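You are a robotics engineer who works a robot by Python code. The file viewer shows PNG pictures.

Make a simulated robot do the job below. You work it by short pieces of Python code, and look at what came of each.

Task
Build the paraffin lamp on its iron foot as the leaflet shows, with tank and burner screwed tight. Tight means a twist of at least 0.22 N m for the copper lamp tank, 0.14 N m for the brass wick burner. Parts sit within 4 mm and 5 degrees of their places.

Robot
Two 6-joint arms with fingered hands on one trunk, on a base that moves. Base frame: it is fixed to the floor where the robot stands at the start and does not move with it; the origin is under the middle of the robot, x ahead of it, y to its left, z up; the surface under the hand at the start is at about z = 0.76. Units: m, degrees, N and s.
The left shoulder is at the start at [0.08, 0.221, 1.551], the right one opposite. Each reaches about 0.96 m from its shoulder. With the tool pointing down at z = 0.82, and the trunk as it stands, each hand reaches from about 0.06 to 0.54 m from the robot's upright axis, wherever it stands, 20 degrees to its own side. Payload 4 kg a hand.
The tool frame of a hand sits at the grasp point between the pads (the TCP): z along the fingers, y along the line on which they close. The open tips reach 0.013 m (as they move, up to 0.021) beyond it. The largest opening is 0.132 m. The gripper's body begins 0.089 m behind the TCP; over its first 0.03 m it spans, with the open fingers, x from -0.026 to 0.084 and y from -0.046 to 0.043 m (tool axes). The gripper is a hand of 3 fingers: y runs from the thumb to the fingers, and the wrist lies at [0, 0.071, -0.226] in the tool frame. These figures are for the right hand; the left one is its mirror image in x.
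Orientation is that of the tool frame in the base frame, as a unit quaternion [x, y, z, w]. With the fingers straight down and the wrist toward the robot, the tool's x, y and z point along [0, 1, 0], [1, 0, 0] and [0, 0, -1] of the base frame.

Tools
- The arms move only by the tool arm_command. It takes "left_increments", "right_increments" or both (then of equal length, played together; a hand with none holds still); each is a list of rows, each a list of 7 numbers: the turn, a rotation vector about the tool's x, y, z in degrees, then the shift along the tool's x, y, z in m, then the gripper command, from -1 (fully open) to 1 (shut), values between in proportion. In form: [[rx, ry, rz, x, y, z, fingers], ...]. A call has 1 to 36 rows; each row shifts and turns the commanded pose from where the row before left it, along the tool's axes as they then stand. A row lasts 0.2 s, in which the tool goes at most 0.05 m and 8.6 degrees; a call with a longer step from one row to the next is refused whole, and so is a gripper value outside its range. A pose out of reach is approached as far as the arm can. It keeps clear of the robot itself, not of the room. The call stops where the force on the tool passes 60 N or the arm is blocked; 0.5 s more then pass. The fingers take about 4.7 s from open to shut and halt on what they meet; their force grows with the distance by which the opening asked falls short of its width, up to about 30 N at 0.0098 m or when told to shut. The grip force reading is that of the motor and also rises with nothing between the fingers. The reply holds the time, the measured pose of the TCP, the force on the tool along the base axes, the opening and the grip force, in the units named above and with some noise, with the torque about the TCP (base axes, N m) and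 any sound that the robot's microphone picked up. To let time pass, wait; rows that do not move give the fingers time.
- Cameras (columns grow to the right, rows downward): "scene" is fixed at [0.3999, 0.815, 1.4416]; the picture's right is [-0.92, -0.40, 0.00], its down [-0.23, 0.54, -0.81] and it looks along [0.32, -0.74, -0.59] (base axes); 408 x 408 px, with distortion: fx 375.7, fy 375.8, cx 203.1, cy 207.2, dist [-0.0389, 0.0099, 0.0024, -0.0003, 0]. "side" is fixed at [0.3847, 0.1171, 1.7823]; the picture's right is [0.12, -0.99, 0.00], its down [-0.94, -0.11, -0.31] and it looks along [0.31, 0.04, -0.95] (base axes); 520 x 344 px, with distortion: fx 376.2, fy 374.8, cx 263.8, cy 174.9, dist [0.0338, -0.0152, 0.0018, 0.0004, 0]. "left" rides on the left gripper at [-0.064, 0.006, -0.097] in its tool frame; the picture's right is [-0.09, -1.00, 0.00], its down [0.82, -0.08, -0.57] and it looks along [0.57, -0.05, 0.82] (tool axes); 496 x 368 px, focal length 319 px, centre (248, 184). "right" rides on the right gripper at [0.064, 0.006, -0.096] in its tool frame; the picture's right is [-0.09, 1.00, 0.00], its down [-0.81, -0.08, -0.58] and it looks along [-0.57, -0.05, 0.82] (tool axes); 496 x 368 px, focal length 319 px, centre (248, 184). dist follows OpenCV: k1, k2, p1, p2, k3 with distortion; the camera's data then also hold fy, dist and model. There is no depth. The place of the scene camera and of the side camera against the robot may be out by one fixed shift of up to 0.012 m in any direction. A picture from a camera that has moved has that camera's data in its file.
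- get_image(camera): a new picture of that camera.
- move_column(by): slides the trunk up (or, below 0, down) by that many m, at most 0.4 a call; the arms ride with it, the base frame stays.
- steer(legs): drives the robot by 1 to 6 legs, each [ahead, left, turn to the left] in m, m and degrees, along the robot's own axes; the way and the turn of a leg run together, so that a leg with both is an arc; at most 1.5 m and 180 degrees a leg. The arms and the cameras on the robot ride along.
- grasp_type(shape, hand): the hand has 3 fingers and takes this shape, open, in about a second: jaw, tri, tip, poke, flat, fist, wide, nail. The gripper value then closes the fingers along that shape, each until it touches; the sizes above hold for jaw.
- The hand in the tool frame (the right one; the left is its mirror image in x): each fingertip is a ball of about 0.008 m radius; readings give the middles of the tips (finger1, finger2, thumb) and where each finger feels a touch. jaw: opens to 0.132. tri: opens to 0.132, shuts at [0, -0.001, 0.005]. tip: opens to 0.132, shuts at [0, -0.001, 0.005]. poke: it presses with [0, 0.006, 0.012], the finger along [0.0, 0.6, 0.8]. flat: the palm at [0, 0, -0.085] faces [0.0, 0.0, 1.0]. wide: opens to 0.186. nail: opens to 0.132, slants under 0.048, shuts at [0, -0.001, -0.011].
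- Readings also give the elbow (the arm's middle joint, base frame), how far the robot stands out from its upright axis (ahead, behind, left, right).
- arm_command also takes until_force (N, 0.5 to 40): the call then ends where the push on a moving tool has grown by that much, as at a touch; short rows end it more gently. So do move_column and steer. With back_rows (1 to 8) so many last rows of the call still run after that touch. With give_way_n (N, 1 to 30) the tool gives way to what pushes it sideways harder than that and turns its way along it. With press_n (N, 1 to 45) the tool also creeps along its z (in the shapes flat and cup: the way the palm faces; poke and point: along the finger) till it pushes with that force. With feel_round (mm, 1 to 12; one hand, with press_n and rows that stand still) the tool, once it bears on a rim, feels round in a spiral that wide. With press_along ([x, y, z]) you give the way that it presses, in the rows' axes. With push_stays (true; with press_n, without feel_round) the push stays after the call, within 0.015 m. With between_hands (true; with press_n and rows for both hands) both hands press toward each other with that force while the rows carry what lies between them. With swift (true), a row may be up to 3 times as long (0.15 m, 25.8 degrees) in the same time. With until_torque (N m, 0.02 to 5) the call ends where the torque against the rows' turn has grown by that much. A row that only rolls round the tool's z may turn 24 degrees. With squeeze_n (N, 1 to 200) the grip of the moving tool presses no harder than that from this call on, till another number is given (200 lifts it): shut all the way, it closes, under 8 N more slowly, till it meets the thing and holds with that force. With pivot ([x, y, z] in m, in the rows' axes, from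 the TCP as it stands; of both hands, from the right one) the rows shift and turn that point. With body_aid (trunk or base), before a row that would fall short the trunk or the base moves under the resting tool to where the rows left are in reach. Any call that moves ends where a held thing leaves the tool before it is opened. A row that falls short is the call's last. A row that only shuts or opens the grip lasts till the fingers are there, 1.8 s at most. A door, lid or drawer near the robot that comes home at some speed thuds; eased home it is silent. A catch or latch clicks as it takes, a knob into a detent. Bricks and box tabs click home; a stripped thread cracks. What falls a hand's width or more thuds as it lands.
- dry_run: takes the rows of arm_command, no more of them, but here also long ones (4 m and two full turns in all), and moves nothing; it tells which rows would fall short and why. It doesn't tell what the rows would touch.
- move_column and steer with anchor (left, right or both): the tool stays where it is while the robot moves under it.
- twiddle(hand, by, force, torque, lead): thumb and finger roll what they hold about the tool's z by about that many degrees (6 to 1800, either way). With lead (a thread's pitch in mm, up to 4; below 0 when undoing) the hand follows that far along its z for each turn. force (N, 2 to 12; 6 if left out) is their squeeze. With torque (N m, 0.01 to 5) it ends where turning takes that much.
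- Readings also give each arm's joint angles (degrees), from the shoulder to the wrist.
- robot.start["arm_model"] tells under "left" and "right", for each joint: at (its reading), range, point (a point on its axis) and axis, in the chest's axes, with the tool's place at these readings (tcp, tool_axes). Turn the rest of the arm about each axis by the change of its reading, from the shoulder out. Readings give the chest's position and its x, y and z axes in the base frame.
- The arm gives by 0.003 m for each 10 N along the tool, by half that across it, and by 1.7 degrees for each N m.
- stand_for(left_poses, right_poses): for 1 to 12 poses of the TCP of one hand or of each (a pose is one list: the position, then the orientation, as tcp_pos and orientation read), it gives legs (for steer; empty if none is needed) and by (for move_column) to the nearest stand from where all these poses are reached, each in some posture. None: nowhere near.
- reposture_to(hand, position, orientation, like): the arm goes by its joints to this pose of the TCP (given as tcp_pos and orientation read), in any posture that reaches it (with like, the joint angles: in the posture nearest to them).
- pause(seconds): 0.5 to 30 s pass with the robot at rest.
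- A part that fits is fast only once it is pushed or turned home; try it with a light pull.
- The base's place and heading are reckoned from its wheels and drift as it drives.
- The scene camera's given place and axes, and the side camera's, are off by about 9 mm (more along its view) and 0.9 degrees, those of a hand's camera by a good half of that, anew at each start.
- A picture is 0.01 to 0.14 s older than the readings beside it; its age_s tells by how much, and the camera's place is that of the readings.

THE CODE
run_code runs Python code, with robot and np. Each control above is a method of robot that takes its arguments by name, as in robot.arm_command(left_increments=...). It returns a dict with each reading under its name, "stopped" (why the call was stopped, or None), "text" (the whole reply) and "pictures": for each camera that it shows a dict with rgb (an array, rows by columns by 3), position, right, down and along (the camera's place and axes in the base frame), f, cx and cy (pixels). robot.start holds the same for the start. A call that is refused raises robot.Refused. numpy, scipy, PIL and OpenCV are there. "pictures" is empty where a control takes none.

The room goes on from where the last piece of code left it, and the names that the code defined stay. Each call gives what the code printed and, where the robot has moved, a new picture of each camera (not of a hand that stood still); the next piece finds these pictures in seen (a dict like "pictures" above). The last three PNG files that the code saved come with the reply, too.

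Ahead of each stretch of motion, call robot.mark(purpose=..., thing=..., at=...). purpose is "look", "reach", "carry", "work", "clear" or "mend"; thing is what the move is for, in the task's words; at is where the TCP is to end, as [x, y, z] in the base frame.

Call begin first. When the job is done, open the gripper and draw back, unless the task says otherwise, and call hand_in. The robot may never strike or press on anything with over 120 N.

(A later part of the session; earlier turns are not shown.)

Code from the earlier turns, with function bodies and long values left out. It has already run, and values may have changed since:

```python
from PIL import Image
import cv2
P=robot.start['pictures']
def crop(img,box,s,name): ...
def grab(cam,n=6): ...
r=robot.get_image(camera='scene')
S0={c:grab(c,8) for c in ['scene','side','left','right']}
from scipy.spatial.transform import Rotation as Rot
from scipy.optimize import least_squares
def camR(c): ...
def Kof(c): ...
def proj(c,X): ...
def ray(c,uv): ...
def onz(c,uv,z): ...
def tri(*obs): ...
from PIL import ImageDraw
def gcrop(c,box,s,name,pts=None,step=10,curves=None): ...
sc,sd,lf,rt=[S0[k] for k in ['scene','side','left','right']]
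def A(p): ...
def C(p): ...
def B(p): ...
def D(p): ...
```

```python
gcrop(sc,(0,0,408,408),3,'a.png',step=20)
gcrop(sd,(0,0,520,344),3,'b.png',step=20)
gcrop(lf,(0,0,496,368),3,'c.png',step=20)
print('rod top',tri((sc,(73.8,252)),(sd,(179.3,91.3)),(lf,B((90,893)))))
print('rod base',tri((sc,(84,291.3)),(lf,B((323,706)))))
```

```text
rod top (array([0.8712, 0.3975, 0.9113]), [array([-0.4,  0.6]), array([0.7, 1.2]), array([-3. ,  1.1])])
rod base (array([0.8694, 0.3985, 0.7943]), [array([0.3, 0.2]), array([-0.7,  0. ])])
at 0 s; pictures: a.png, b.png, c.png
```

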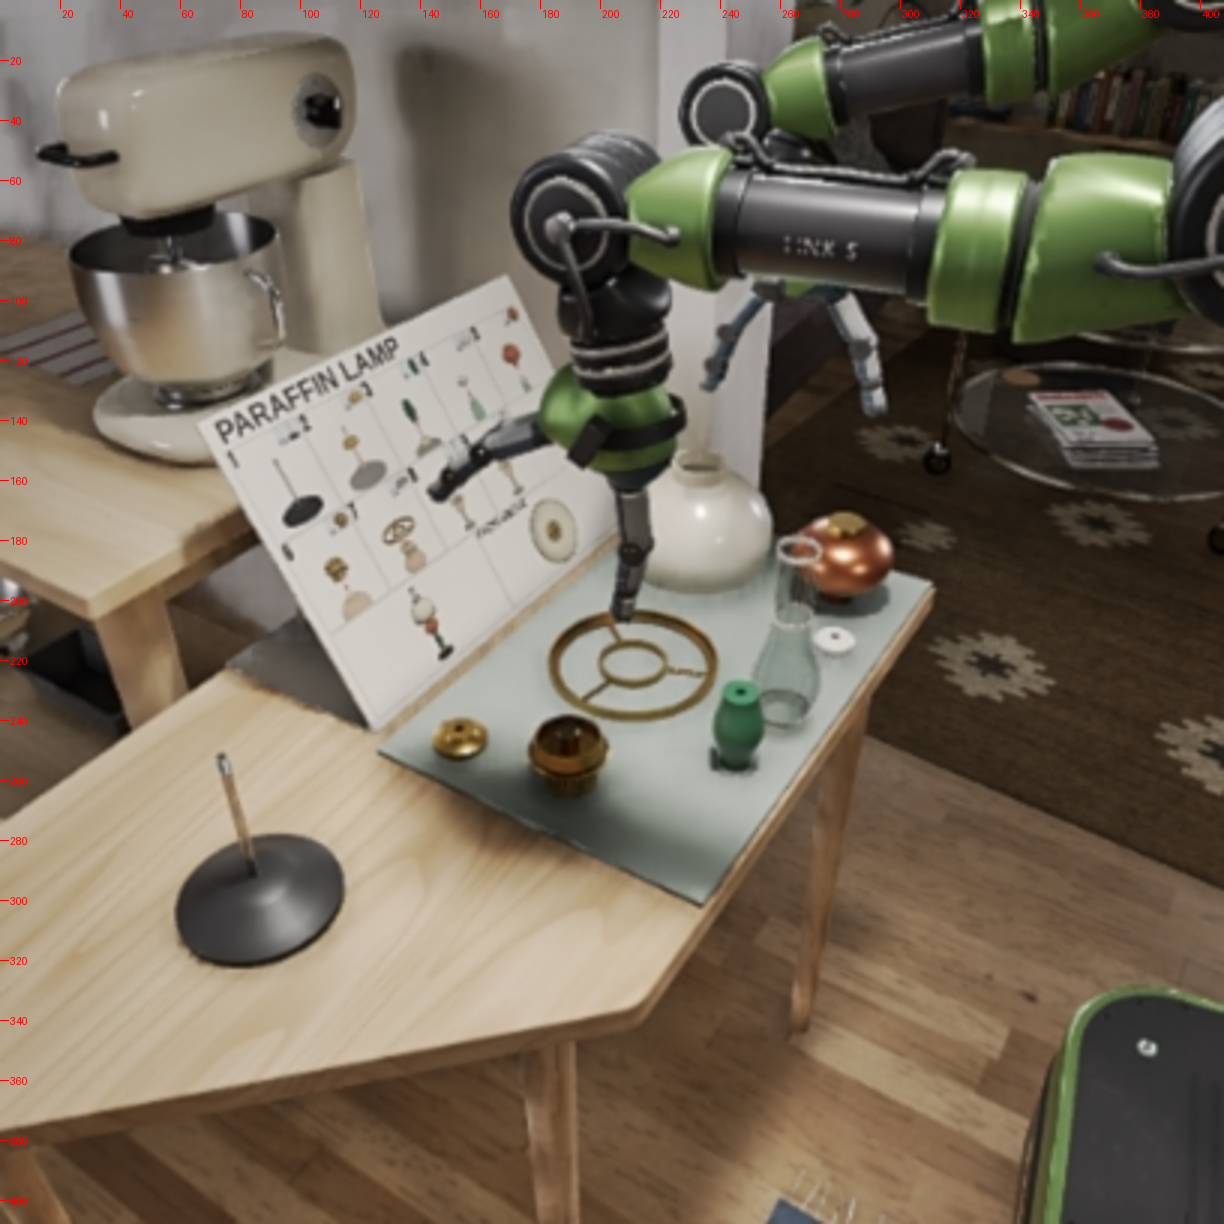

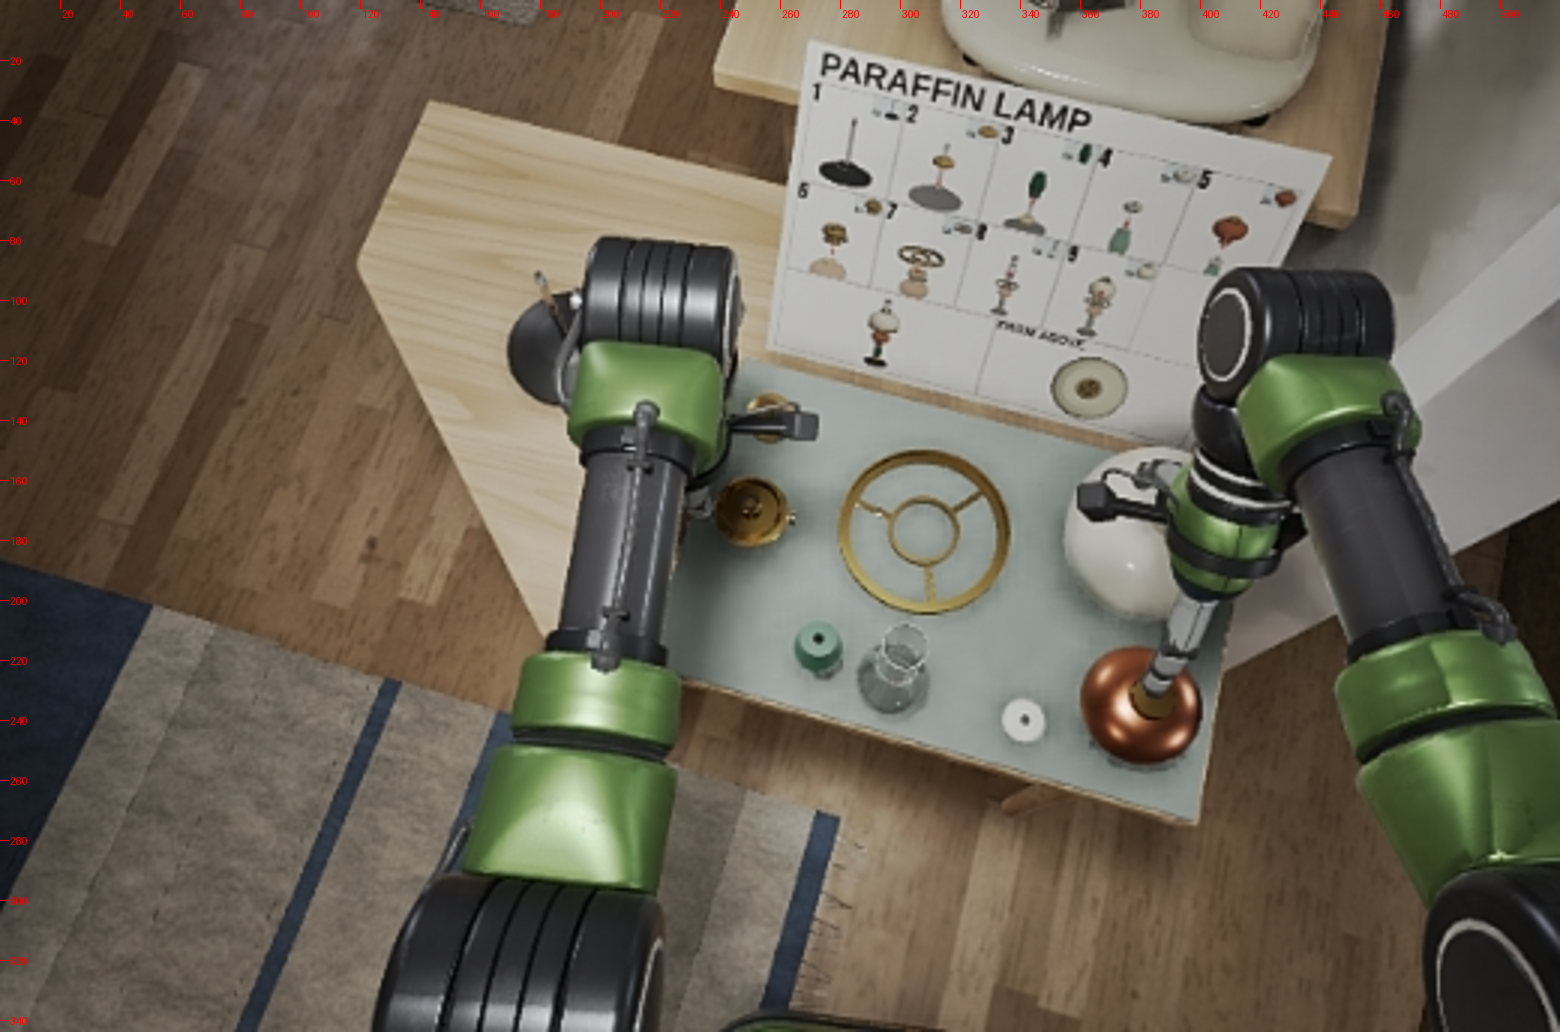

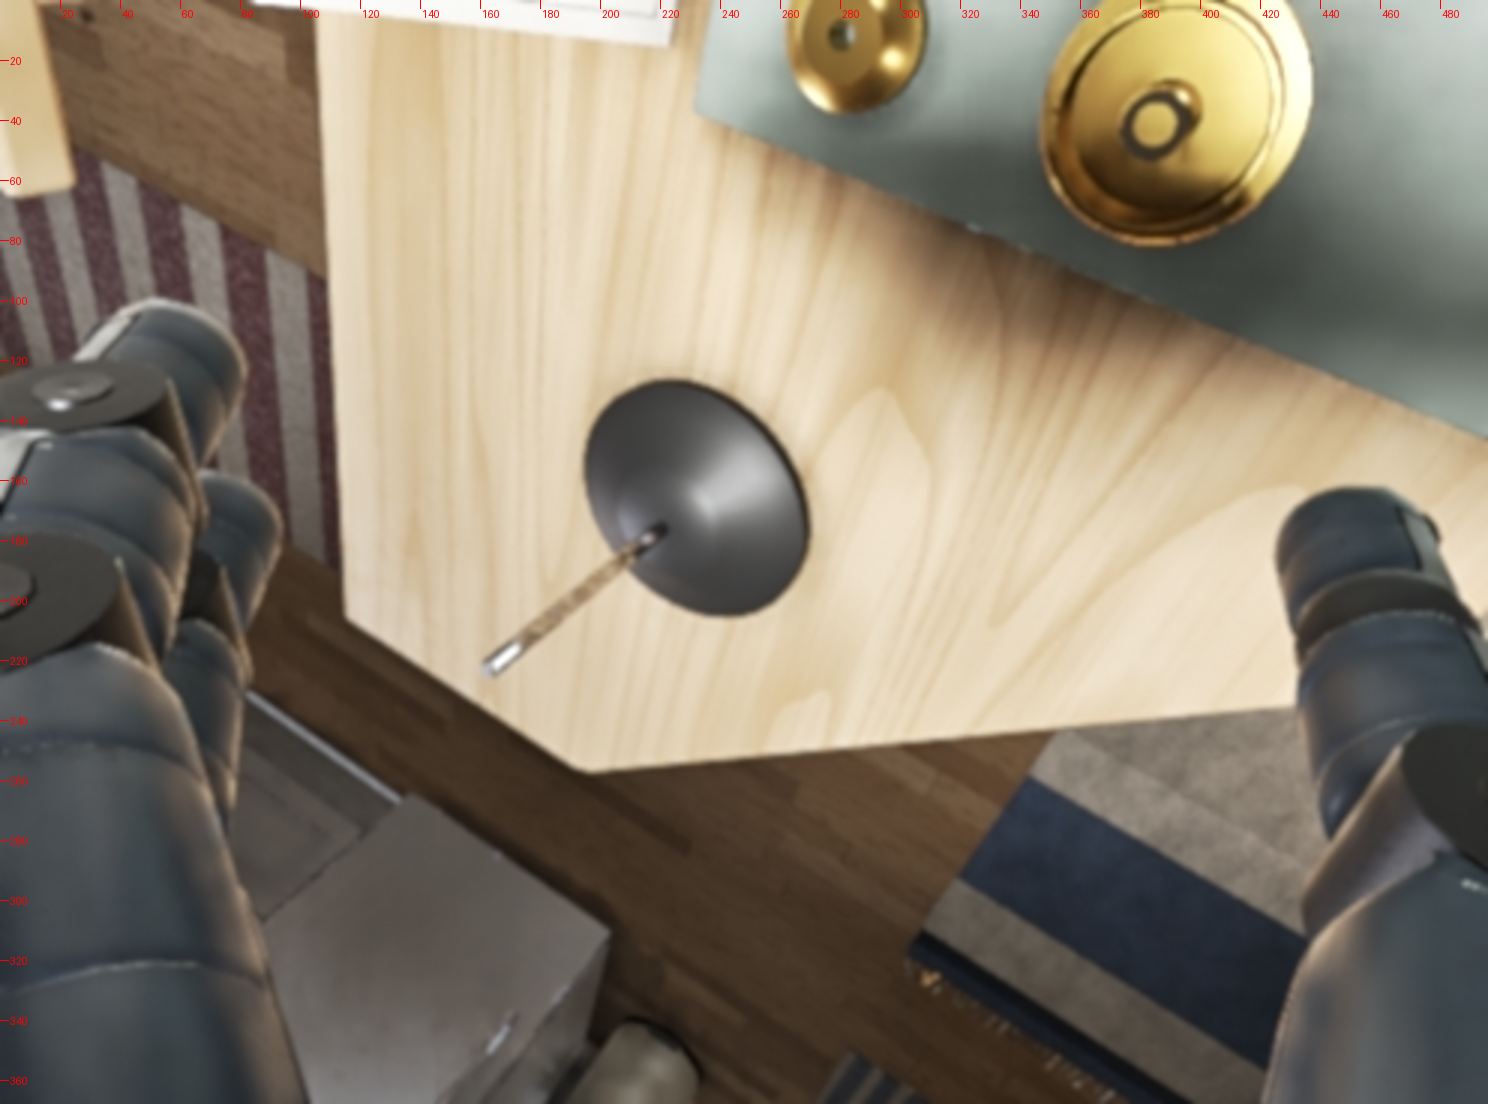

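```python
def T3(p): return (p[0]/3,p[1]/3)
obs0={
'green':dict(scene=A((702,543)),side=C((347,586))),
'white':dict(scene=A((889,432)),side=C((760,748)),right=D((175,-3))),
'chim':dict(scene=A((818,258)),side=C((522,601))),
'ring':dict(scene=A((486,487)),side=C((558,373))),
'burner':dict(scene=A((355,622)),side=C((211,318)),left=B((978,167))),
'cap':dict(scene=A((138,616)),left=B((562,46))),
'tank':dict(scene=A((913,205)),right=D((292,487))),
'shade':dict(scene=A((619,82)),right=D((1078,535))),
'm1':dict(scene=A((1086,328)),side=C((1105,950)),right=D((103,584))),
'm2':dict(scene=(125.6,250.2),left=B((366,148)),side=(248,119.3)),
'rodtop':dict(scene=(73.8,252),side=(179.3,91.3),left=B((90,893))),
'rodbase':dict(scene=(84,291.3),left=B((323,706))),
'lTL':dict(scene=T3((196,423)),side=T3((809,40))),
'lTR':dict(scene=T3((507,273)),side=T3((1333,156))),
'lBL':dict(scene=(124.3,244.2),side=(255.4,115.8),left=B((334,62))),
't1':dict(side=T3((429,100)),left=T3((345,617))),
't2':dict(side=T3((356,265)),left=T3((582,773))),
}
def adj(c,d):
    c=dict(c); R=Rot.from_rotvec(d[3:]).as_matrix()
    c['position']=np.asarray(c['position'])+d[:3]
    for k in('right','down','along'): c[k]=R@np.asarray(c[k])
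    return c
names=list(obs0); cams=['scene','side','left','right']
X0=np.array([tri(*[(S0[c],uv) for c,uv in obs0[n].items()])[0] for n in names])
def res(p):
    d=p[:24].reshape(4,6); X=p[24:-1].reshape(-1,3); zt=p[-1]; r=[]
    cc={c:adj(S0[c],d[i]) for i,c in enumerate(cams)}
    for n,x in zip(names,X):
        for c,uv in obs0[n].items(): r+=list((proj(cc[c],x)[0]-uv)/(0.4 if c in('scene','side') else 0.8))
    for i,c in enumerate(cams):
        sp,sa=(0.008,0.6) if i<2 else (0.003,0.35)
        r+=list(d[i,:3]/sp)+list(d[i,3:]/np.radians(sa))
    Xd=dict(zip(names,X))
    r+=[(Xd['m1'][2]-zt-0.002)/0.001,(Xd['m2'][2]-zt-0.002)/0.001,(Xd['t1'][2]-zt)/0.002,(Xd['t2'][2]-zt)/0.002,(zt-0.76)/0.004]
    r+=list((Xd['rodtop']-Xd['rodbase'])[:2]/0.0005)
    return np.array(r)
s=least_squares(res,np.r_[np.zeros(24),X0.ravel(),0.76])
d=s.x[:24].reshape(4,6); Xd=dict(zip(names,s.x[24:-1].reshape(-1,3)))
print(s.cost,s.x[-1]); print(d[:,:3],np.degrees(d[:,3:]))
for n in names: print(n,Xd[n])
S1={c:adj(S0[c],d[i]) for i,c in enumerate(cams)}; D0=dict(zip(cams,d))
print('table corner',onz(S1['scene'],T3((635,1008)),0.76))
print('leg',onz(S1['scene'],T3((800,1030)),0.0),onz(S1['side'],T3((1008,806)),0.0))
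for z in (0.7,0.5,0.3):print('leg2',onz(S1['scene'],T3((550,1050)),z),onz(S1['scene'],T3((558,1220)),z), 'leg3',onz(S1['scene'],T3((15,1160)),z),onz(S1['scene'],T3((50,1220)),z))
for z in (0.2,0.3,0.4):print('base',onz(S1['scene'],T3((1085,1000)),z),onz(S1['scene'],T3((1030,1200)),z),onz(S1['side'],T3((800,1015)),z),onz(S1['right'],(90,30),z))
```

```text
11.161200486677831 0.754051893777588
[[ 0.0041 -0.0014 -0.0106]
 [ 0.0036 -0.0012  0.0008]
 [-0.0017 -0.0012  0.0012]
 [ 0.0006  0.0015  0.0035]] [[ 0.3828 -0.0746  0.4755]
 [ 0.2699  0.3898 -0.0427]
 [-0.092  -0.2562 -0.1864]
 [-0.047   0.0098  0.0867]]
green [0.593  0.1225 0.8378]
white [ 0.5564 -0.0683  0.7731]
chim [0.573  0.0555 0.9417]
ring [0.7243 0.0353 0.7616]
burner [0.7153 0.1978 0.8127]
cap [0.823  0.1935 0.7742]
tank [ 0.5767 -0.1572  0.8468]
shade [ 0.737  -0.1691  0.8755]
m1 [ 0.4886 -0.2228  0.756 ]
m2 [0.8876 0.2298 0.7557]
rodtop [0.8769 0.4052 0.9023]
rodbase [0.8771 0.4055 0.7833]
lTL [1.0527 0.1855 1.0194]
lTR [ 0.9889 -0.2374  1.0172]
lBL [0.9036 0.2096 0.7523]
t1 [1.1564 0.6109 0.7536]
t2 [0.9464 0.6418 0.7545]
table corner [0.5772 0.3826 0.76  ]
leg [ 0.5414 -0.1663  0.    ] [ 0.5489 -0.1884  0.    ]
leg2 [0.6355 0.4011 0.7   ] [0.5772 0.5084 0.7   ] leg3 [0.9277 0.6215 0.7   ] [0.8757 0.6418 0.7   ]
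leg2 [0.6988 0.2883 0.5   ] [0.6245 0.4249 0.5   ] leg3 [1.0709 0.569  0.5   ] [1.0047 0.5948 0.5   ]
leg2 [0.7621 0.1754 0.3   ] [0.6719 0.3414 0.3   ] leg3 [1.2142 0.5164 0.3   ] [1.1338 0.5478 0.3   ]
base [ 0.2005 -0.2144  0.2   ] [0.2315 0.0758 0.2   ] [0.2384 0.0957 0.2   ] [ 0.2225 -0.1576  0.2   ]
base [ 0.217  -0.1309  0.3   ] [0.2455 0.1357 0.3   ] [0.2479 0.0969 0.3   ] [ 0.269  -0.1455  0.3   ]
base [ 0.2335 -0.0474  0.4   ] [0.2595 0.1957 0.4   ] [0.2574 0.0982 0.4   ] [ 0.3156 -0.1334  0.4   ]
at 0 s; pictures: none, as the robot has not moved
```

```python
def circ(xy,z,r,n=48):
    t=np.linspace(0,2*np.pi,n); return np.c_[xy[0]+r*np.cos(t),xy[1]+r*np.sin(t),np.full(n,z)]
def prof(xy,pr,z0=0.756): return [circ(xy,z0+h,r) for h,r in pr]
PR={'green':[(0,0.016),(0.041,0.022),(0.082,0.015)],
'white':[(0.009,0.021),(0.017,0.013)],
'chim':[(0,0.024),(0.04,0.031),(0.115,0.018),(0.186,0.018)],
'ring':[(0.008,0.082),(0.006,0.033)],
'burner':[(0,0.02),(0.037,0.034),(0.052,0.029)],
'cap':[(0.008,0.025),(0.018,0.014)],
'tank':[(0,0.018),(0.05,0.053),(0.091,0.019)],
'shade':[(0,0.073),(0.04,0.084),(0.12,0.03)],
'rodtop':[(0.004,0.058),(0.027,0.018),(0.146,0.004)]}
cur=sum([prof(Xd[k],v) for k,v in PR.items()],[])
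gcrop(S1['scene'],(50,140,320,330),5,'a.png',curves=cur,step=0)
gcrop(S1['side'],(160,80,425,285),5,'b.png',curves=cur,step=0)
i1=gcrop(S1['left'],(140,0,460,240),3,'t.png',curves=sum([prof(Xd[k],PR[k]) for k in('burner','cap','rodtop')],[]),step=0)
i2=gcrop(S1['right'],(120,0,450,190),3,'t.png',curves=sum([prof(Xd[k],PR[k]) for k in('tank','shade','white')],[]),step=0)
def stack(ims,name,hor=False):
    W=sum(i.width for i in ims) if hor else max(i.width for i in ims); H=max(i.height for i in ims) if hor else sum(i.height for i in ims)
    o=Image.new('RGB',(W,H));p=0
    for i in ims:
        o.paste(i,(p,0) if hor else (0,p)); p+=i.width if hor else i.height
    o.save(name)
import os; os.remove('t.png')
stack([i1,i2],'c.png')
```

```text
at 0 s; pictures: a.png, b.png, c.png
```

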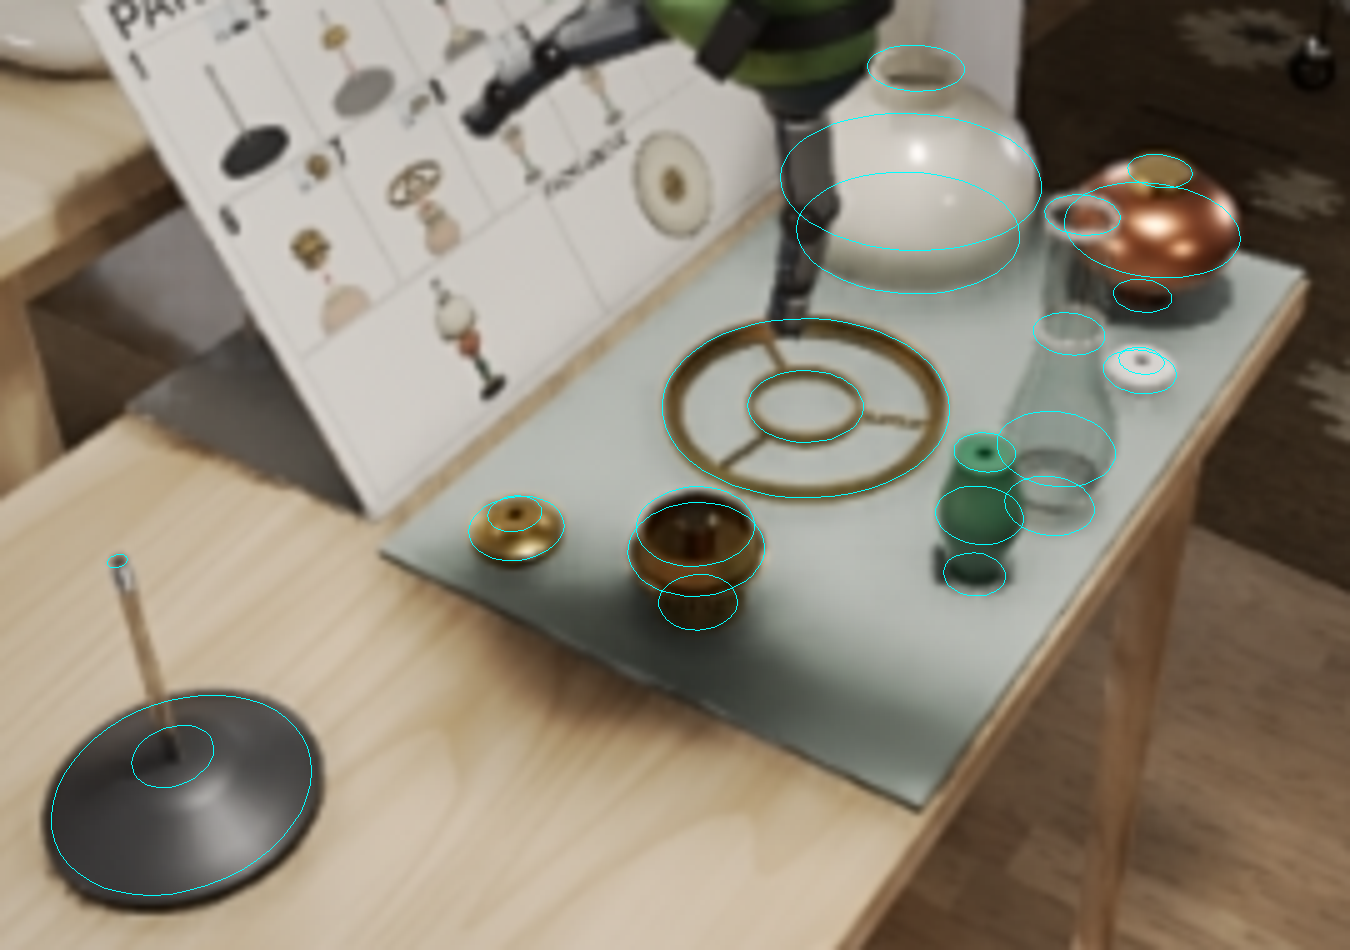

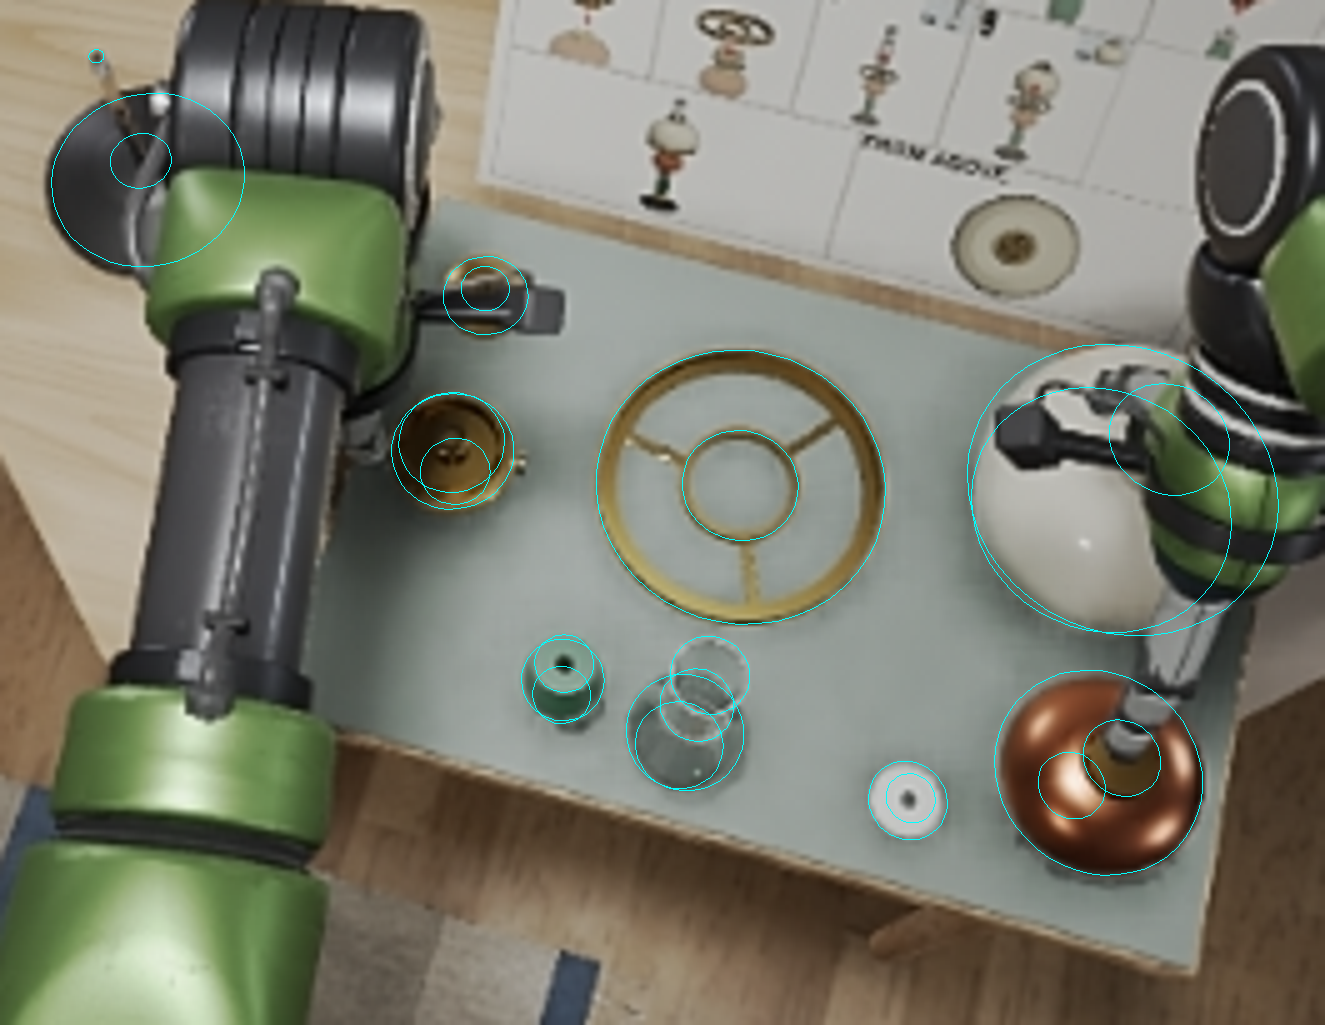

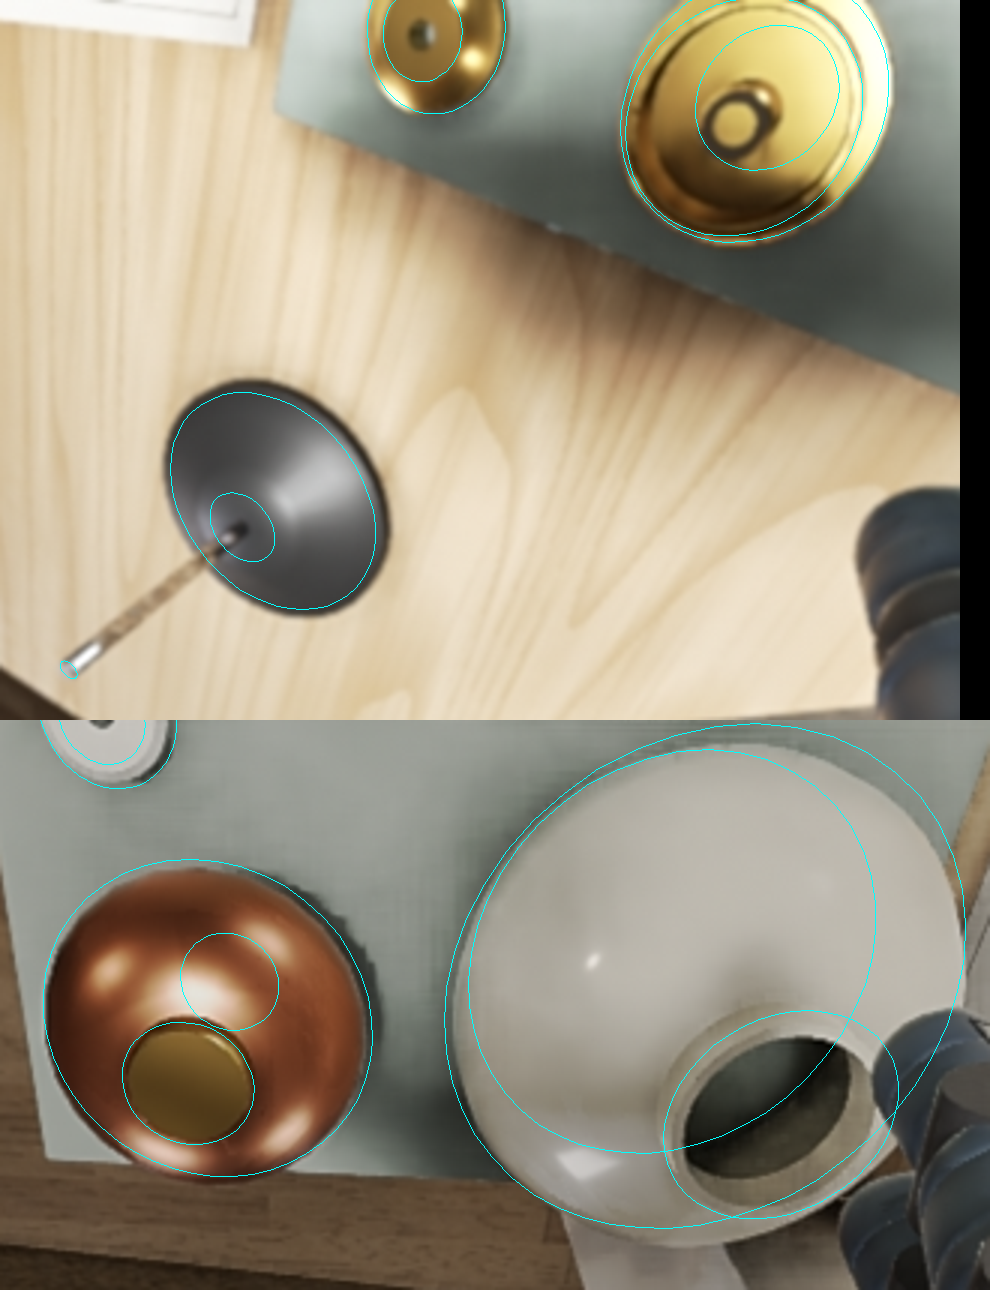

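```python
AM=robot.start['arm_model']
JI=[0,1,3,4,5,6]
def rod(a,t):
    a=a/np.linalg.norm(a); K=np.array([[0,-a[2],a[1]],[a[2],0,-a[0]],[-a[1],a[0],0]]); return np.eye(3)+np.sin(t)*K+(1-np.cos(t))*K@K
MM={h:dict(at=np.array(AM[h]['at'])[JI],rng=np.array(AM[h]['range'])[JI],pt=np.array(AM[h]['point'])[JI],ax=np.array(AM[h]['axis'])[JI],tcp=np.array(AM[h]['tcp']),R=Rot.from_matrix(np.array(AM[h]['tool_axes']).T).as_matrix()) for h in AM}
def fk(h,q,full=False):
    m=MM[h];R=np.eye(3);t=np.zeros(3);P=[];Ax=[]
    for i in range(6):
        P.append(R@m['pt'][i]+t);Ax.append(R@m['ax'][i])
        Ri=rod(m['ax'][i],np.radians(q[i]-m['at'][i])); t=t+R@(m['pt'][i]-Ri@m['pt'][i]); R=R@Ri
    p=R@m['tcp']+t; Rt=R@m['R']
    return (p,Rt,np.array(P),np.array(Ax)) if full else (p,Rt)
for h in MM:
    p,R,P_,Ax=fk(h,np.zeros(6),True); print(h,p,R,P_,Ax,sep='\n')
```

```text
left
[ 0.1723  0.225  -0.9381]
[[ 0.      0.7676  0.641 ]
 [ 1.      0.0044 -0.0053]
 [-0.0069  0.641  -0.7675]]
[[ 0.0839  0.2323  0.1009]
 [ 0.0837  0.2316 -0.0027]
 [ 0.1208  0.2289 -0.3778]
 [ 0.0826  0.2282 -0.4871]
 [ 0.0819  0.2266 -0.7197]
 [ 0.0818  0.2261 -0.7896]]
[[ 0.0024  0.0069  1.    ]
 [-0.     -1.      0.0069]
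 [-0.     -1.      0.0069]
 [ 0.0024  0.007   1.    ]
 [-0.     -1.      0.007 ]
 [ 0.0023  0.0069  1.    ]]
right
[ 0.1724 -0.2166 -0.9351]
[[-0.      0.7675  0.641 ]
 [ 1.      0.0045 -0.0053]
 [-0.007   0.641  -0.7675]]
[[ 0.084  -0.2094  0.104 ]
 [ 0.0837 -0.2101  0.0004]
 [ 0.1207 -0.2127 -0.3747]
 [ 0.0825 -0.2135 -0.484 ]
 [ 0.082  -0.2151 -0.7166]
 [ 0.0819 -0.2155 -0.7866]]
[[-0.0024 -0.0069 -1.    ]
 [ 0.0001 -0.9999  0.007 ]
 [ 0.0001 -0.9999  0.007 ]
 [-0.0023 -0.0069 -1.    ]
 [ 0.     -1.      0.007 ]
 [-0.0023 -0.007  -0.9999]]
at 0 s; pictures: none, as the robot has not moved
```

```python
def Rz(d): return rod(np.array([0,0,1.]),np.radians(d))
def Ry(d): return rod(np.array([0,1.,0]),np.radians(d))
def Rx(d): return rod(np.array([1.,0,0]),np.radians(d))
RD=np.array([[0,1,0],[1,0,0],[0,0,-1.]]).T
def down(yaw): return Rz(yaw)@RD      # yaw = azimuth of tool y
R0=np.array([[0,1,0],[0.766,0,0.6428],[0.6428,0,-0.766]]).T
WT=np.array([0,0.0706,-0.2256])
L1=np.hypot(.038,.375);L2=np.hypot(.038,.342);a1=np.degrees(np.arctan2(.038,.375));a2=np.degrees(np.arctan2(.038,.342))
def wrap(a): return (a+180)%360-180
def ik(h,p,R,base,zs):
    sg=1 if h=='left' else -1
    Rb=Rz(base[2]); W=Rb.T@(np.asarray(p)+R@WT-[base[0],base[1],0])-[0.08,sg*0.221,zs]
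    az=np.degrees(np.arctan2(W[1],W[0])); r=np.hypot(W[0],W[1]); d=np.linalg.norm(W)
    c=(d*d-L1*L1-L2*L2)/(2*L1*L2)
    if c>=1: return None
    b=np.arccos(c); q4=np.degrees(b)+a1+a2
    q2=np.degrees(np.arctan2(r,-W[2])-np.arctan2(L2*np.sin(b),L1+L2*np.cos(b)))-a1
    M=(Rz(az)@Ry(-(q2+q4))).T@Rb.T@R@R0.T   # = Rz(a)Ry(-q6)Rz(c)
    be=np.degrees(np.arccos(np.clip(M[2,2],-1,1))); al=np.degrees(np.arctan2(M[1,2],M[0,2])); ga=np.degrees(np.arctan2(M[2,1],-M[2,0]))
    return np.array([sg*az,q2,q4,sg*al,-be,sg*ga]),d
LIM=MM['left']['rng']
def margin(h,p,R,base,zs):
    s=ik(h,p,R,base,zs)
    if s is None: return -99
    q,d=s
    return min((q-LIM[:,0]).min(),(LIM[:,1]-q).min(),q[2]-22)
st=robot.start
for h in('left','right'): print(ik(h,st[h+'_tcp_pos'],Rot.from_quat(st[h+'_orientation']).as_matrix(),(0,0,0),1.551),st[h+'_joint angles'])
F=np.array([0.877,0.405])
def yawstr(h,p,base,zs,m=2): return ''.join('#' if margin(h,p,down(y),base,zs)>m else '.' for y in range(-180,180,10))
picks=dict(cap=(.823,.1935,.775),green=(.593,.1225,.805),white=(.556,-.068,.775),tank=(.577,-.157,.815),burner=(.715,.198,.80),ring=(.724,.035,.775),chim=(.573,.0555,.92),shade=(.737,-.169,.875))
def report(base,zss):
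    print(base); print(' '*8,*[('zs %.2f'%z).ljust(36) for z in zss])
    for k,p in list(picks.items())+[('F%.2f'%z,(F[0],F[1],z)) for z in(.81,.95,1.02,1.2,1.33)]:
        print(k.ljust(8),*[yawstr('right',p,base,z) for z in zss])
for base in[(0.27,0.42,0),(0.32,0.52,-15),(0.22,0.30,10)]: report(base,(1.55,1.42,1.3))
```

```text
(array([  -0.1565,   36.931 ,   54.1037,   -0.0435, -102.2961,    0.1792]), np.float64(0.6732886252608994)) [0.7, 37.9, 0.0, 51.7, 0.2, -101.1, -0.7]
(array([  -9.7944,   50.0505,   27.8329,    7.1198, -117.2014,   10.7589]), np.float64(0.7142768570934469)) [-10.5, 52.6, 0.0, 22.5, 7.1, -114.6, 11.2]
(0.27, 0.42, 0)
         zs 1.55                              zs 1.42                              zs 1.30                             
cap      .#######.....................####### .##############.......############## .##########...............##########
green    ##################################.# ##########..............##########.# #######...................########.#
white    ###############################.#### #######............############.#### ####..................########..####
tank     ##############################.##### ######.............###########.##### ####..................########..####
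burner   .################################### .###########.............########### .########...................########
ring     ############.........#############.# ###########...........############.# ########.................########..#
chim     #########.............###########.## ######...................#######..## ....................................
shade    #######..............###########.### ########.............##########..### #####..................########..###
F0.81    .#.##............................... ##.############............######### ##..#########...............########
F0.95    ##.############...........########## ##..#########...............######## #...#######....................#####
F1.02    ##.############............######### ##..########..................###### #...#####.......................####
F1.20    #...#######....................##### #...####..........................## ....................................
F1.33    #...####..........................## .................................... ....................................
(0.32, 0.52, -15)
         zs 1.55                              zs 1.42                              zs 1.30                             
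cap      #####........................######. ################...################. ##########...............##########.
green    #################################.## ########..............###########.## ######...................#######..##
white    #######...........############.##### #######...........############.##### ####.................#########.#####
tank     ###...................########.##### #######..........#############.##### ####.................########..#####
burner   ###################################. ###########.............###########. ########..................########..
ring     ######..................#########.## ###########........##############.## #######................#########..##
chim     ########.............##########..### #####..................########..### ##........................#####..###
shade    ...........................####.#### ########............###########.#### ######...............##########..###
F0.81    #.####............................## #.##############........############ #..#########...............#########
F0.95    #.###############......############# #..#########................######## #..######.....................######
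F1.02    #..##########.............########## #..#######...................####### ...#####........................####
F1.20    #..######.....................###### ...###............................## ....................................
F1.33    ...###............................## .................................... ....................................
(0.22, 0.3, 10)
         zs 1.55                              zs 1.42                              zs 1.30                             
cap      #.#####.........................#### #.################################## #.##########...............#########
green    #################################### #.##########..............########## ..#######....................#######
white    ################################.### #########............###########.### ######..................########..##
tank     ###############################.#### #######..............##########..### ####...................########..###
burner   #################################### #..###########............########## #..########..................#######
ring     ################...################. ############...........############. #########.................#########.
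chim     ###########.............###########. ########...................########. ....................................
shade    #################################.## ########...............#########..## #####....................#######..##
F0.81    .................................... ###.#######.....................#### ###.############...........#########
F0.95    ###.#######.....................#### ###.#############.........########## ##...########.................######
F1.02    ###.##########..............######## ##..##########...............####### ##...######.....................####
F1.20    ##...########.................###### ##...#####.......................### ##...###...........................#
F1.33    ##...#####.......................### ##...##............................. ....................................
at 0 s; pictures: none, as the robot has not moved
```

```python
def lhold(az,el):
    z=np.array([np.cos(np.radians(el))*np.cos(np.radians(az)),np.cos(np.radians(el))*np.sin(np.radians(az)),-np.sin(np.radians(el))])
    y=np.array([np.sin(np.radians(az)),-np.cos(np.radians(az)),0]); x=np.cross(y,z); return np.c_[x,y,z]
def lstr(base,zs,el=20): return ''.join('#' if margin('left',(F[0],F[1],0.845),lhold(a,el),base,zs)>2 else '.' for a in range(-180,180,10))
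for base in[(0.27,0.42,0),(0.26,0.33,8),(0.27,0.36,0),(0.24,0.26,5)]:
    zss=(1.57,1.5,1.43)
    report(base,zss); print('left'.ljust(8),*[lstr(base,z) for z in zss])
print(' '*8,''.join(str(abs(a)//10%10) for a in range(-180,180,10)))
```

```text
(0.27, 0.42, 0)
         zs 1.57                              zs 1.50                              zs 1.43                             
cap      .#####.........................##### .############...........############ .###############.....###############
green    ##################################.# ############.........#############.# ##########..............##########.#
white    ###############################.#### ############..#################.#### ########...........############.####
tank     ##########......##############.##### ##########.....###############.##### #######............###########.#####
burner   .################################### .##############.......############## .###########.............###########
ring     #########..............############# ##################################.# ###########..........#############.#
chim     #########............############.## #######................##########.## ######...................########.##
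shade    #####..................#########.### ###########......##############..### ########............###########..###
F0.81    .................................... ##.#######......................#### ##.###########.............#########
F0.95    ##.###########.............######### ##.#############..........########## ##..#########...............########
F1.02    ##.#############..........########## ##..#########...............######## ##..########..................######
F1.20    ##..#######...................###### #...######......................#### #...####.........................###
F1.33    #...####.........................### #...#............................... ....................................
left     .................................... ..........##.#####.................. ........############................
(0.26, 0.33, 8)
         zs 1.57                              zs 1.50                              zs 1.43                             
cap      #.######.......................##### #.#############........############# #.##############.......#############
green    .################################### .#############.........############# .###########.............###########
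white    #################################### ###########......################### ########............###########.####
tank     ###############################.#### #########.........#############.#### ######..............###########.####
burner   #.################################## #.##############.......############# #.###########.............##########
ring     #################################### ###################################. ############...........############.
chim     ###########............###########.# #########................#########.# #######...................########.#
shade    ################################.### ##########..........############.### #######...............##########.###
F0.81    .................................... ###.#####.........................## ###.##########...............#######
F0.95    ###.##########...............####### ###.##############.......########### ###.##########..............########
F1.02    ###.##############.......########### ###.##########..............######## ##..#########.................######
F1.20    ##..########...................##### ##...######.....................#### ##...####.........................##
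F1.33    ##...####........................### ##...##............................. ....................................
left     .................................... ............#.#####................. .........############...............
(0.27, 0.36, 0)
         zs 1.57                              zs 1.50                              zs 1.43                             
cap      ######..........................#### #.###########............########### #.###############....###############
green    #################################### .#############.........############# .##########..............###########
white    #################################### ############....#################### ########............###########..###
tank     ###############################.#### #########........##############.#### #######.............###########.####
burner   #.################################## #.##############.......############# #.###########.............##########
ring     ############..........############## ##################################.# ############..........############..
chim     ##########.............###########.# ########................##########.# #######...................########.#
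shade    ##########..........############.### ###########........#############.### ########..............##########.###
F0.81    .................................... ###.####..........................## ###.#########.................######
F0.95    ###.#########.................###### ##..############..........########## ##..##########..............########
F1.02    ##..############..........########## ##..##########..............######## ##..#########.................######
F1.20    ##..########..................###### ##..#######.....................#### ##...####........................###
F1.33    ##...####........................### ##...###...........................# ....................................
left     .................................... ..........###.#####................. ........#############...............
(0.24, 0.26, 5)
         zs 1.57                              zs 1.50                              zs 1.43                             
cap      .##................................. ##.#########.................####### ##.################...##############
green    ##.################################# ##.#############.........########### ##.##########..............#########
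white    #################################.## #############.....###############.## ##########............###########.##
tank     ################################.### ##########.........#############.### #######..............###########.###
burner   ##.###############......############ ##.################...############## ##.############............#########
ring     .#############.........############# .################################### .############...........############
chim     .############............########### .##########................######### .########...................########
shade    #################################.## ##########...........############.## ########...............##########.##
F0.81    .................................... .................................... ###.####...........................#
F0.95    ###.####...........................# ###..#######....................#### ###..##########..............#######
F1.02    ###..#######....................#### ###..##########..............####### ###..###########............########
F1.20    ###..#########................###### ###..########..................##### ###..#######....................####
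F1.33    ###..#######....................#### ##...######......................### ##...#####........................##
left     .................................... ............##.#####................ ..........############..............
         876543210987654321012345678901234567
at 0 s; pictures: none, as the robot has not moved
```

```python
for base in[(0.27,0.415,0),(0.27,0.45,0),(0.27,0.47,-4)]:
    zss=(1.555,1.535,1.515)
    report(base,zss); print('F0.86'.ljust(8),*[yawstr('right',(F[0],F[1],.855),base,z) for z in zss]); print('left25'.ljust(8),*[lstr(base,z,25) for z in zss])
print(' '*8,*[''.join(str(abs(a)//10%10) for a in range(-180,180,10))]*3)
def pose(p,R): return list(map(float,p))+list(map(float,Rot.from_matrix(R).as_quat()))
r=robot.stand_for(right_poses=[pose(picks['cap'],down(-130)),pose(picks['green'],down(-30)),pose(picks['white'],down(-160)),pose(picks['tank'],down(-140)),pose(picks['shade'],down(-170)),pose((F[0],F[1],.815),down(-125)),pose((F[0],F[1],.95),down(-30))],left_poses=[pose((F[0],F[1],.845),lhold(-40,25))])
print(r)
```

```text
(0.27, 0.415, 0)
         zs 1.55                              zs 1.53                              zs 1.51                             
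cap      .#######.....................####### .########..................######### .##########...............##########
green    ##################################.# ###############....###############.# #############........#############.#
white    ###############################.#### ###############################.#### ###############################.####
tank     ##############################.##### ##############################.##### ##############################.#####
burner   .################################### .################################### .################...################
ring     ###########..........#############.# ##################################.# ##################################.#
chim     #########.............###########.## ########..............###########.## ########...............##########.##
shade    #######...............##########.### ########............############.### ##########........##############.###
F0.81    .................................... ##.####............................# ##.#####.........................###
F0.95    ##.############...........########## ##.#############.........########### ##.###############.....#############
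F1.02    ##.############...........########## ##..##########.............######### ##..##########..............########
F1.20    ##..#######....................##### ##..######.....................##### #...######.....................#####
F1.33    #...####..........................## #...###...........................## #...##.............................#
F0.86    ##.######........................### ##.#######.....................##### ##.#########..................######
left25   .............###.................... ...........#.####................... ..........##.#####..................
(0.27, 0.45, 0)
         zs 1.55                              zs 1.53                              zs 1.51                             
cap      #######......................####### #########..................######### .##########..............###########
green    ##################################.# ##############....################.# ############........##############.#
white    #################################### #################################### ####################################
tank     ########.........#############.##### ##############################.##### ##############################.#####
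burner   #################################### #################################### .###############....################
ring     #########.............###########.## ############........#############.## #################################.##
chim     ########.............###########.### ########..............##########.### #######...............##########.###
shade    #####..................########.#### ######................#########..### #######..............##########..###
F0.81    ##.##............................... ##.#####.........................### ##.######.......................####
F0.95    ##.#############.........########### ##.###############.....############# ##.#############.........###########
F1.02    ##.###########............########## ##.###########.............######### #..##########...............########
F1.20    #..#######....................###### #...######.....................##### #...#####......................#####
F1.33    #...###...........................## #...##.............................# #...#...............................
F0.86    ##.#######.....................##### ##.########...................###### ##.#########................########
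left25   .................................... .............###.................... ..........##.####...................
(0.27, 0.47, -4)
         zs 1.55                              zs 1.53                              zs 1.51                             
cap      #####.........................###### #######.....................######## #########..................########.
green    #################################### ##############....################## ############........################
white    #################################### #################################### ###############################.####
tank     ######.............###########.##### ########.........#############.##### ###########...################.#####
burner   ###################################. ###################################. ###################################.
ring     #######.................#########.## #########.............###########.## ############.......##############.##
chim     ########.............###########.### ########..............##########.### #######...............##########.###
shade    ###......................######.#### ####....................#######.#### #####..................########..###
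F0.81    .................................... ##.###............................## ##.#####........................####
F0.95    #..############...........########## #..#############........############ #..###############....##############
F1.02    #..###########............########## #..###########.............######### #..##########..............#########
F1.20    #..#######....................###### #..#######....................###### #..######......................#####
F1.33    #...###..........................### #...###...........................## #...##.............................#
F0.86    ##.#####........................#### ##.#######....................###### ##.########..................#######
left25   .............#...................... ...........#.###.................... ..........#######...................
         876543210987654321012345678901234567 876543210987654321012345678901234567 876543210987654321012345678901234567
{'stopped': None, 'text': 'legs: [[0.3, 0.225, 0.0], [0.0, 0.0, 15.0]]\nby: -0.1', 'legs': [[0.3, 0.225, 0.0], [0.0, 0.0, 15.0]], 'by': -0.1, 'pictures': {}}
at 0 s; pictures: scene, side
```

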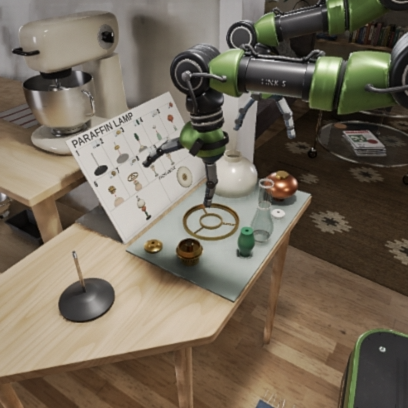

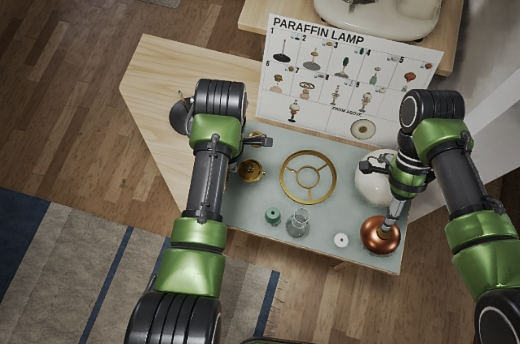

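```python
TL,TR,BL=Xd['lTL'],Xd['lTR'],Xd['lBL']
Wp,Hp=1500,1070
u,v=np.meshgrid(np.linspace(0,1,Wp),np.linspace(0,1,Hp))
X=TL+u.reshape(-1,1)*(TR-TL)+v.reshape(-1,1)*(BL-TL)
uv=proj(S1['side'],X).astype(np.float32)-0.5
im=cv2.remap(S1['side']['rgb'],uv[:,0].reshape(Hp,Wp),uv[:,1].reshape(Hp,Wp),cv2.INTER_LANCZOS4)
im=np.clip(im.astype(float)*1.25,0,255).astype(np.uint8)
Image.fromarray(im).save('a.png')
```

```text
at 0 s; pictures: a.png
```

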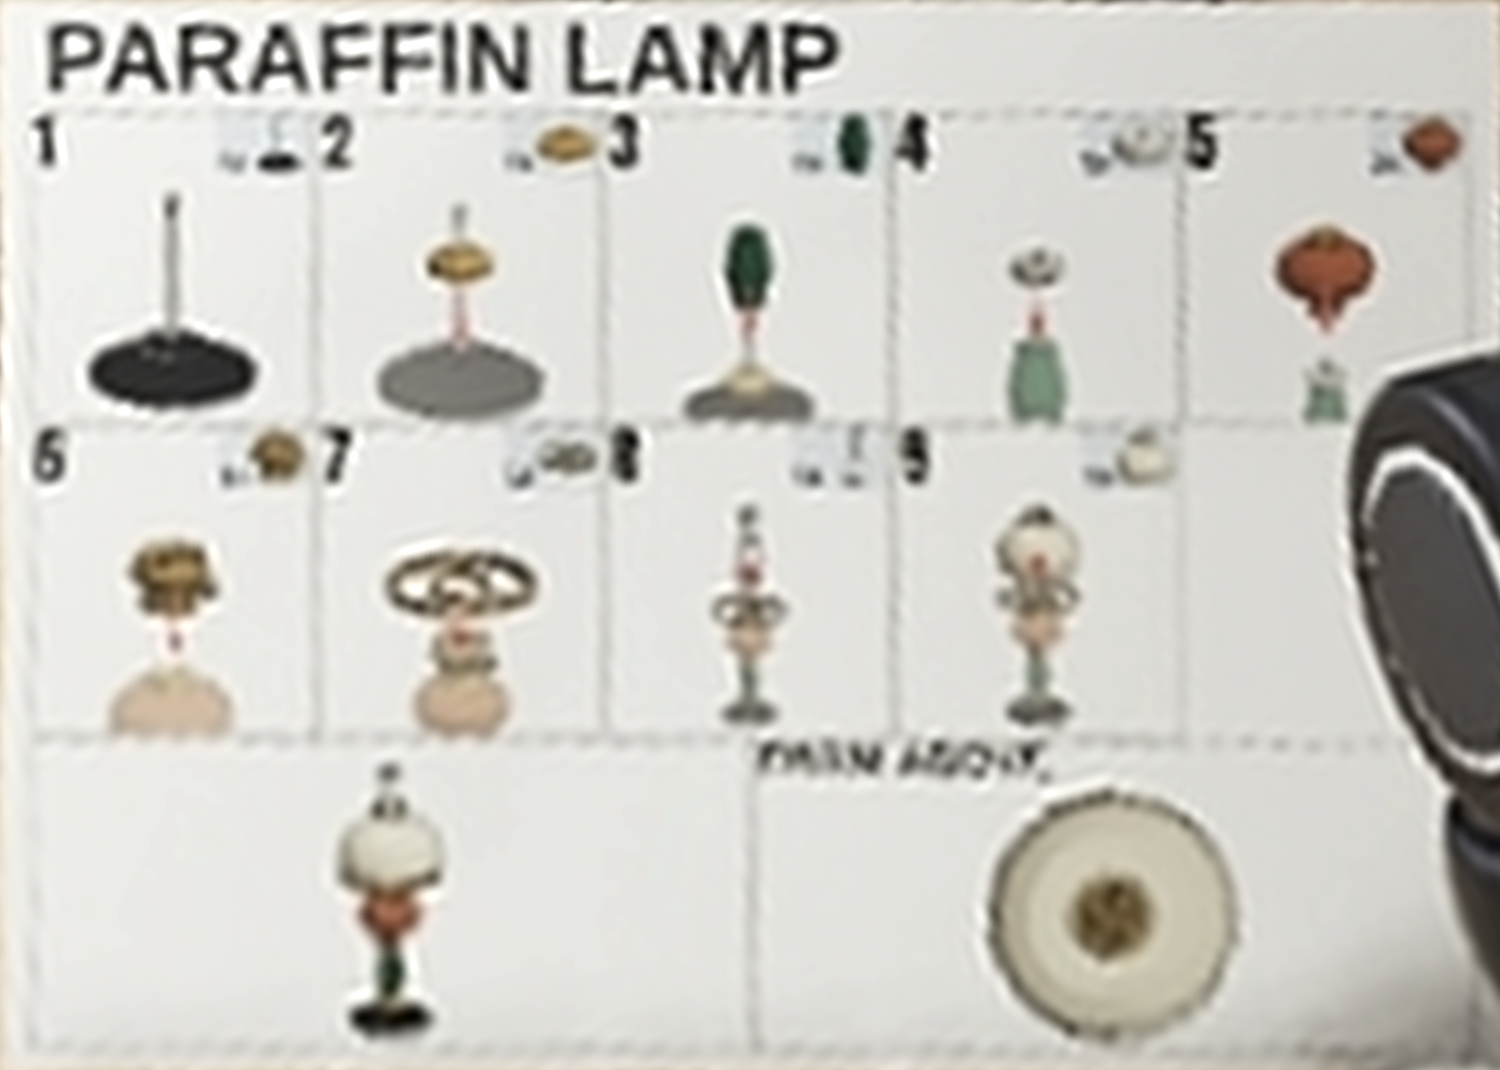

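```python
ST=dict(robot.start)
def upd(r,show=True,hands=('left','right')):
    for k,v in r.items():
        if k!='pictures': ST[k]=v
    if show: print(r['text'])
    return r
robot.mark(purpose='reach',thing='brass stem bead',at=[0.823,0.194,0.775])
r=upd(robot.steer(legs=[[0.275,0.40,0]]))
```

```text
clock: 3.9
left_tcp_pos: [1.0095, 0.6382, 1.0089]
left_orientation: [0.687, 0.683, 0.175, 0.175]
left_ft_force: [-0.3, -0.1, 0.2]
left_moment: [-0.04, 0.0, -0.01]
left_width: 0.1318
left_grip_force: 0.0
left_shape: jaw
left_fingertips: [[-0.0118, 0.0737, 0.0053], [0.0121, 0.0745, 0.0047], [-0.0002, -0.0748, 0.0037]]
left_joint angles: [0.0, 36.7, 0.0, 53.9, -0.1, -101.8, 0.0]
left_elbow: [0.616, 0.6386, 1.2737]
right_tcp_pos: [0.9217, 0.3053, 1.0031]
right_orientation: [0.709, 0.705, 0.001, -0.001]
right_ft_force: [-0.9, -0.2, 0.0]
right_moment: [0.0, -0.01, -0.02]
right_width: 0.1319
right_grip_force: 0.0
right_shape: jaw
right_fingertips: [[0.0125, 0.0746, 0.0046], [-0.0118, 0.0738, 0.0047], [0.0008, -0.0754, 0.0045]]
right_joint angles: [-9.9, 50.8, 0.0, 25.8, 7.1, -115.7, 10.7]
right_elbow: [0.6671, 0.253, 1.3432]
trunk travel left (down, up): [-0.803, 0.037]
robot x, y, heading: [0.2799, 0.4177, -0.3]
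stands out: [0.806, 0.29, 0.292, 0.304]
chest position: [0.2851, 0.4201, 1.5543]
chest axes: [[1.0, -0.006, -0.0033], [0.006, 1.0, 0.0002], [0.0033, -0.0002, 1.0]]
at 4 s; pictures: scene, right, left, side
```

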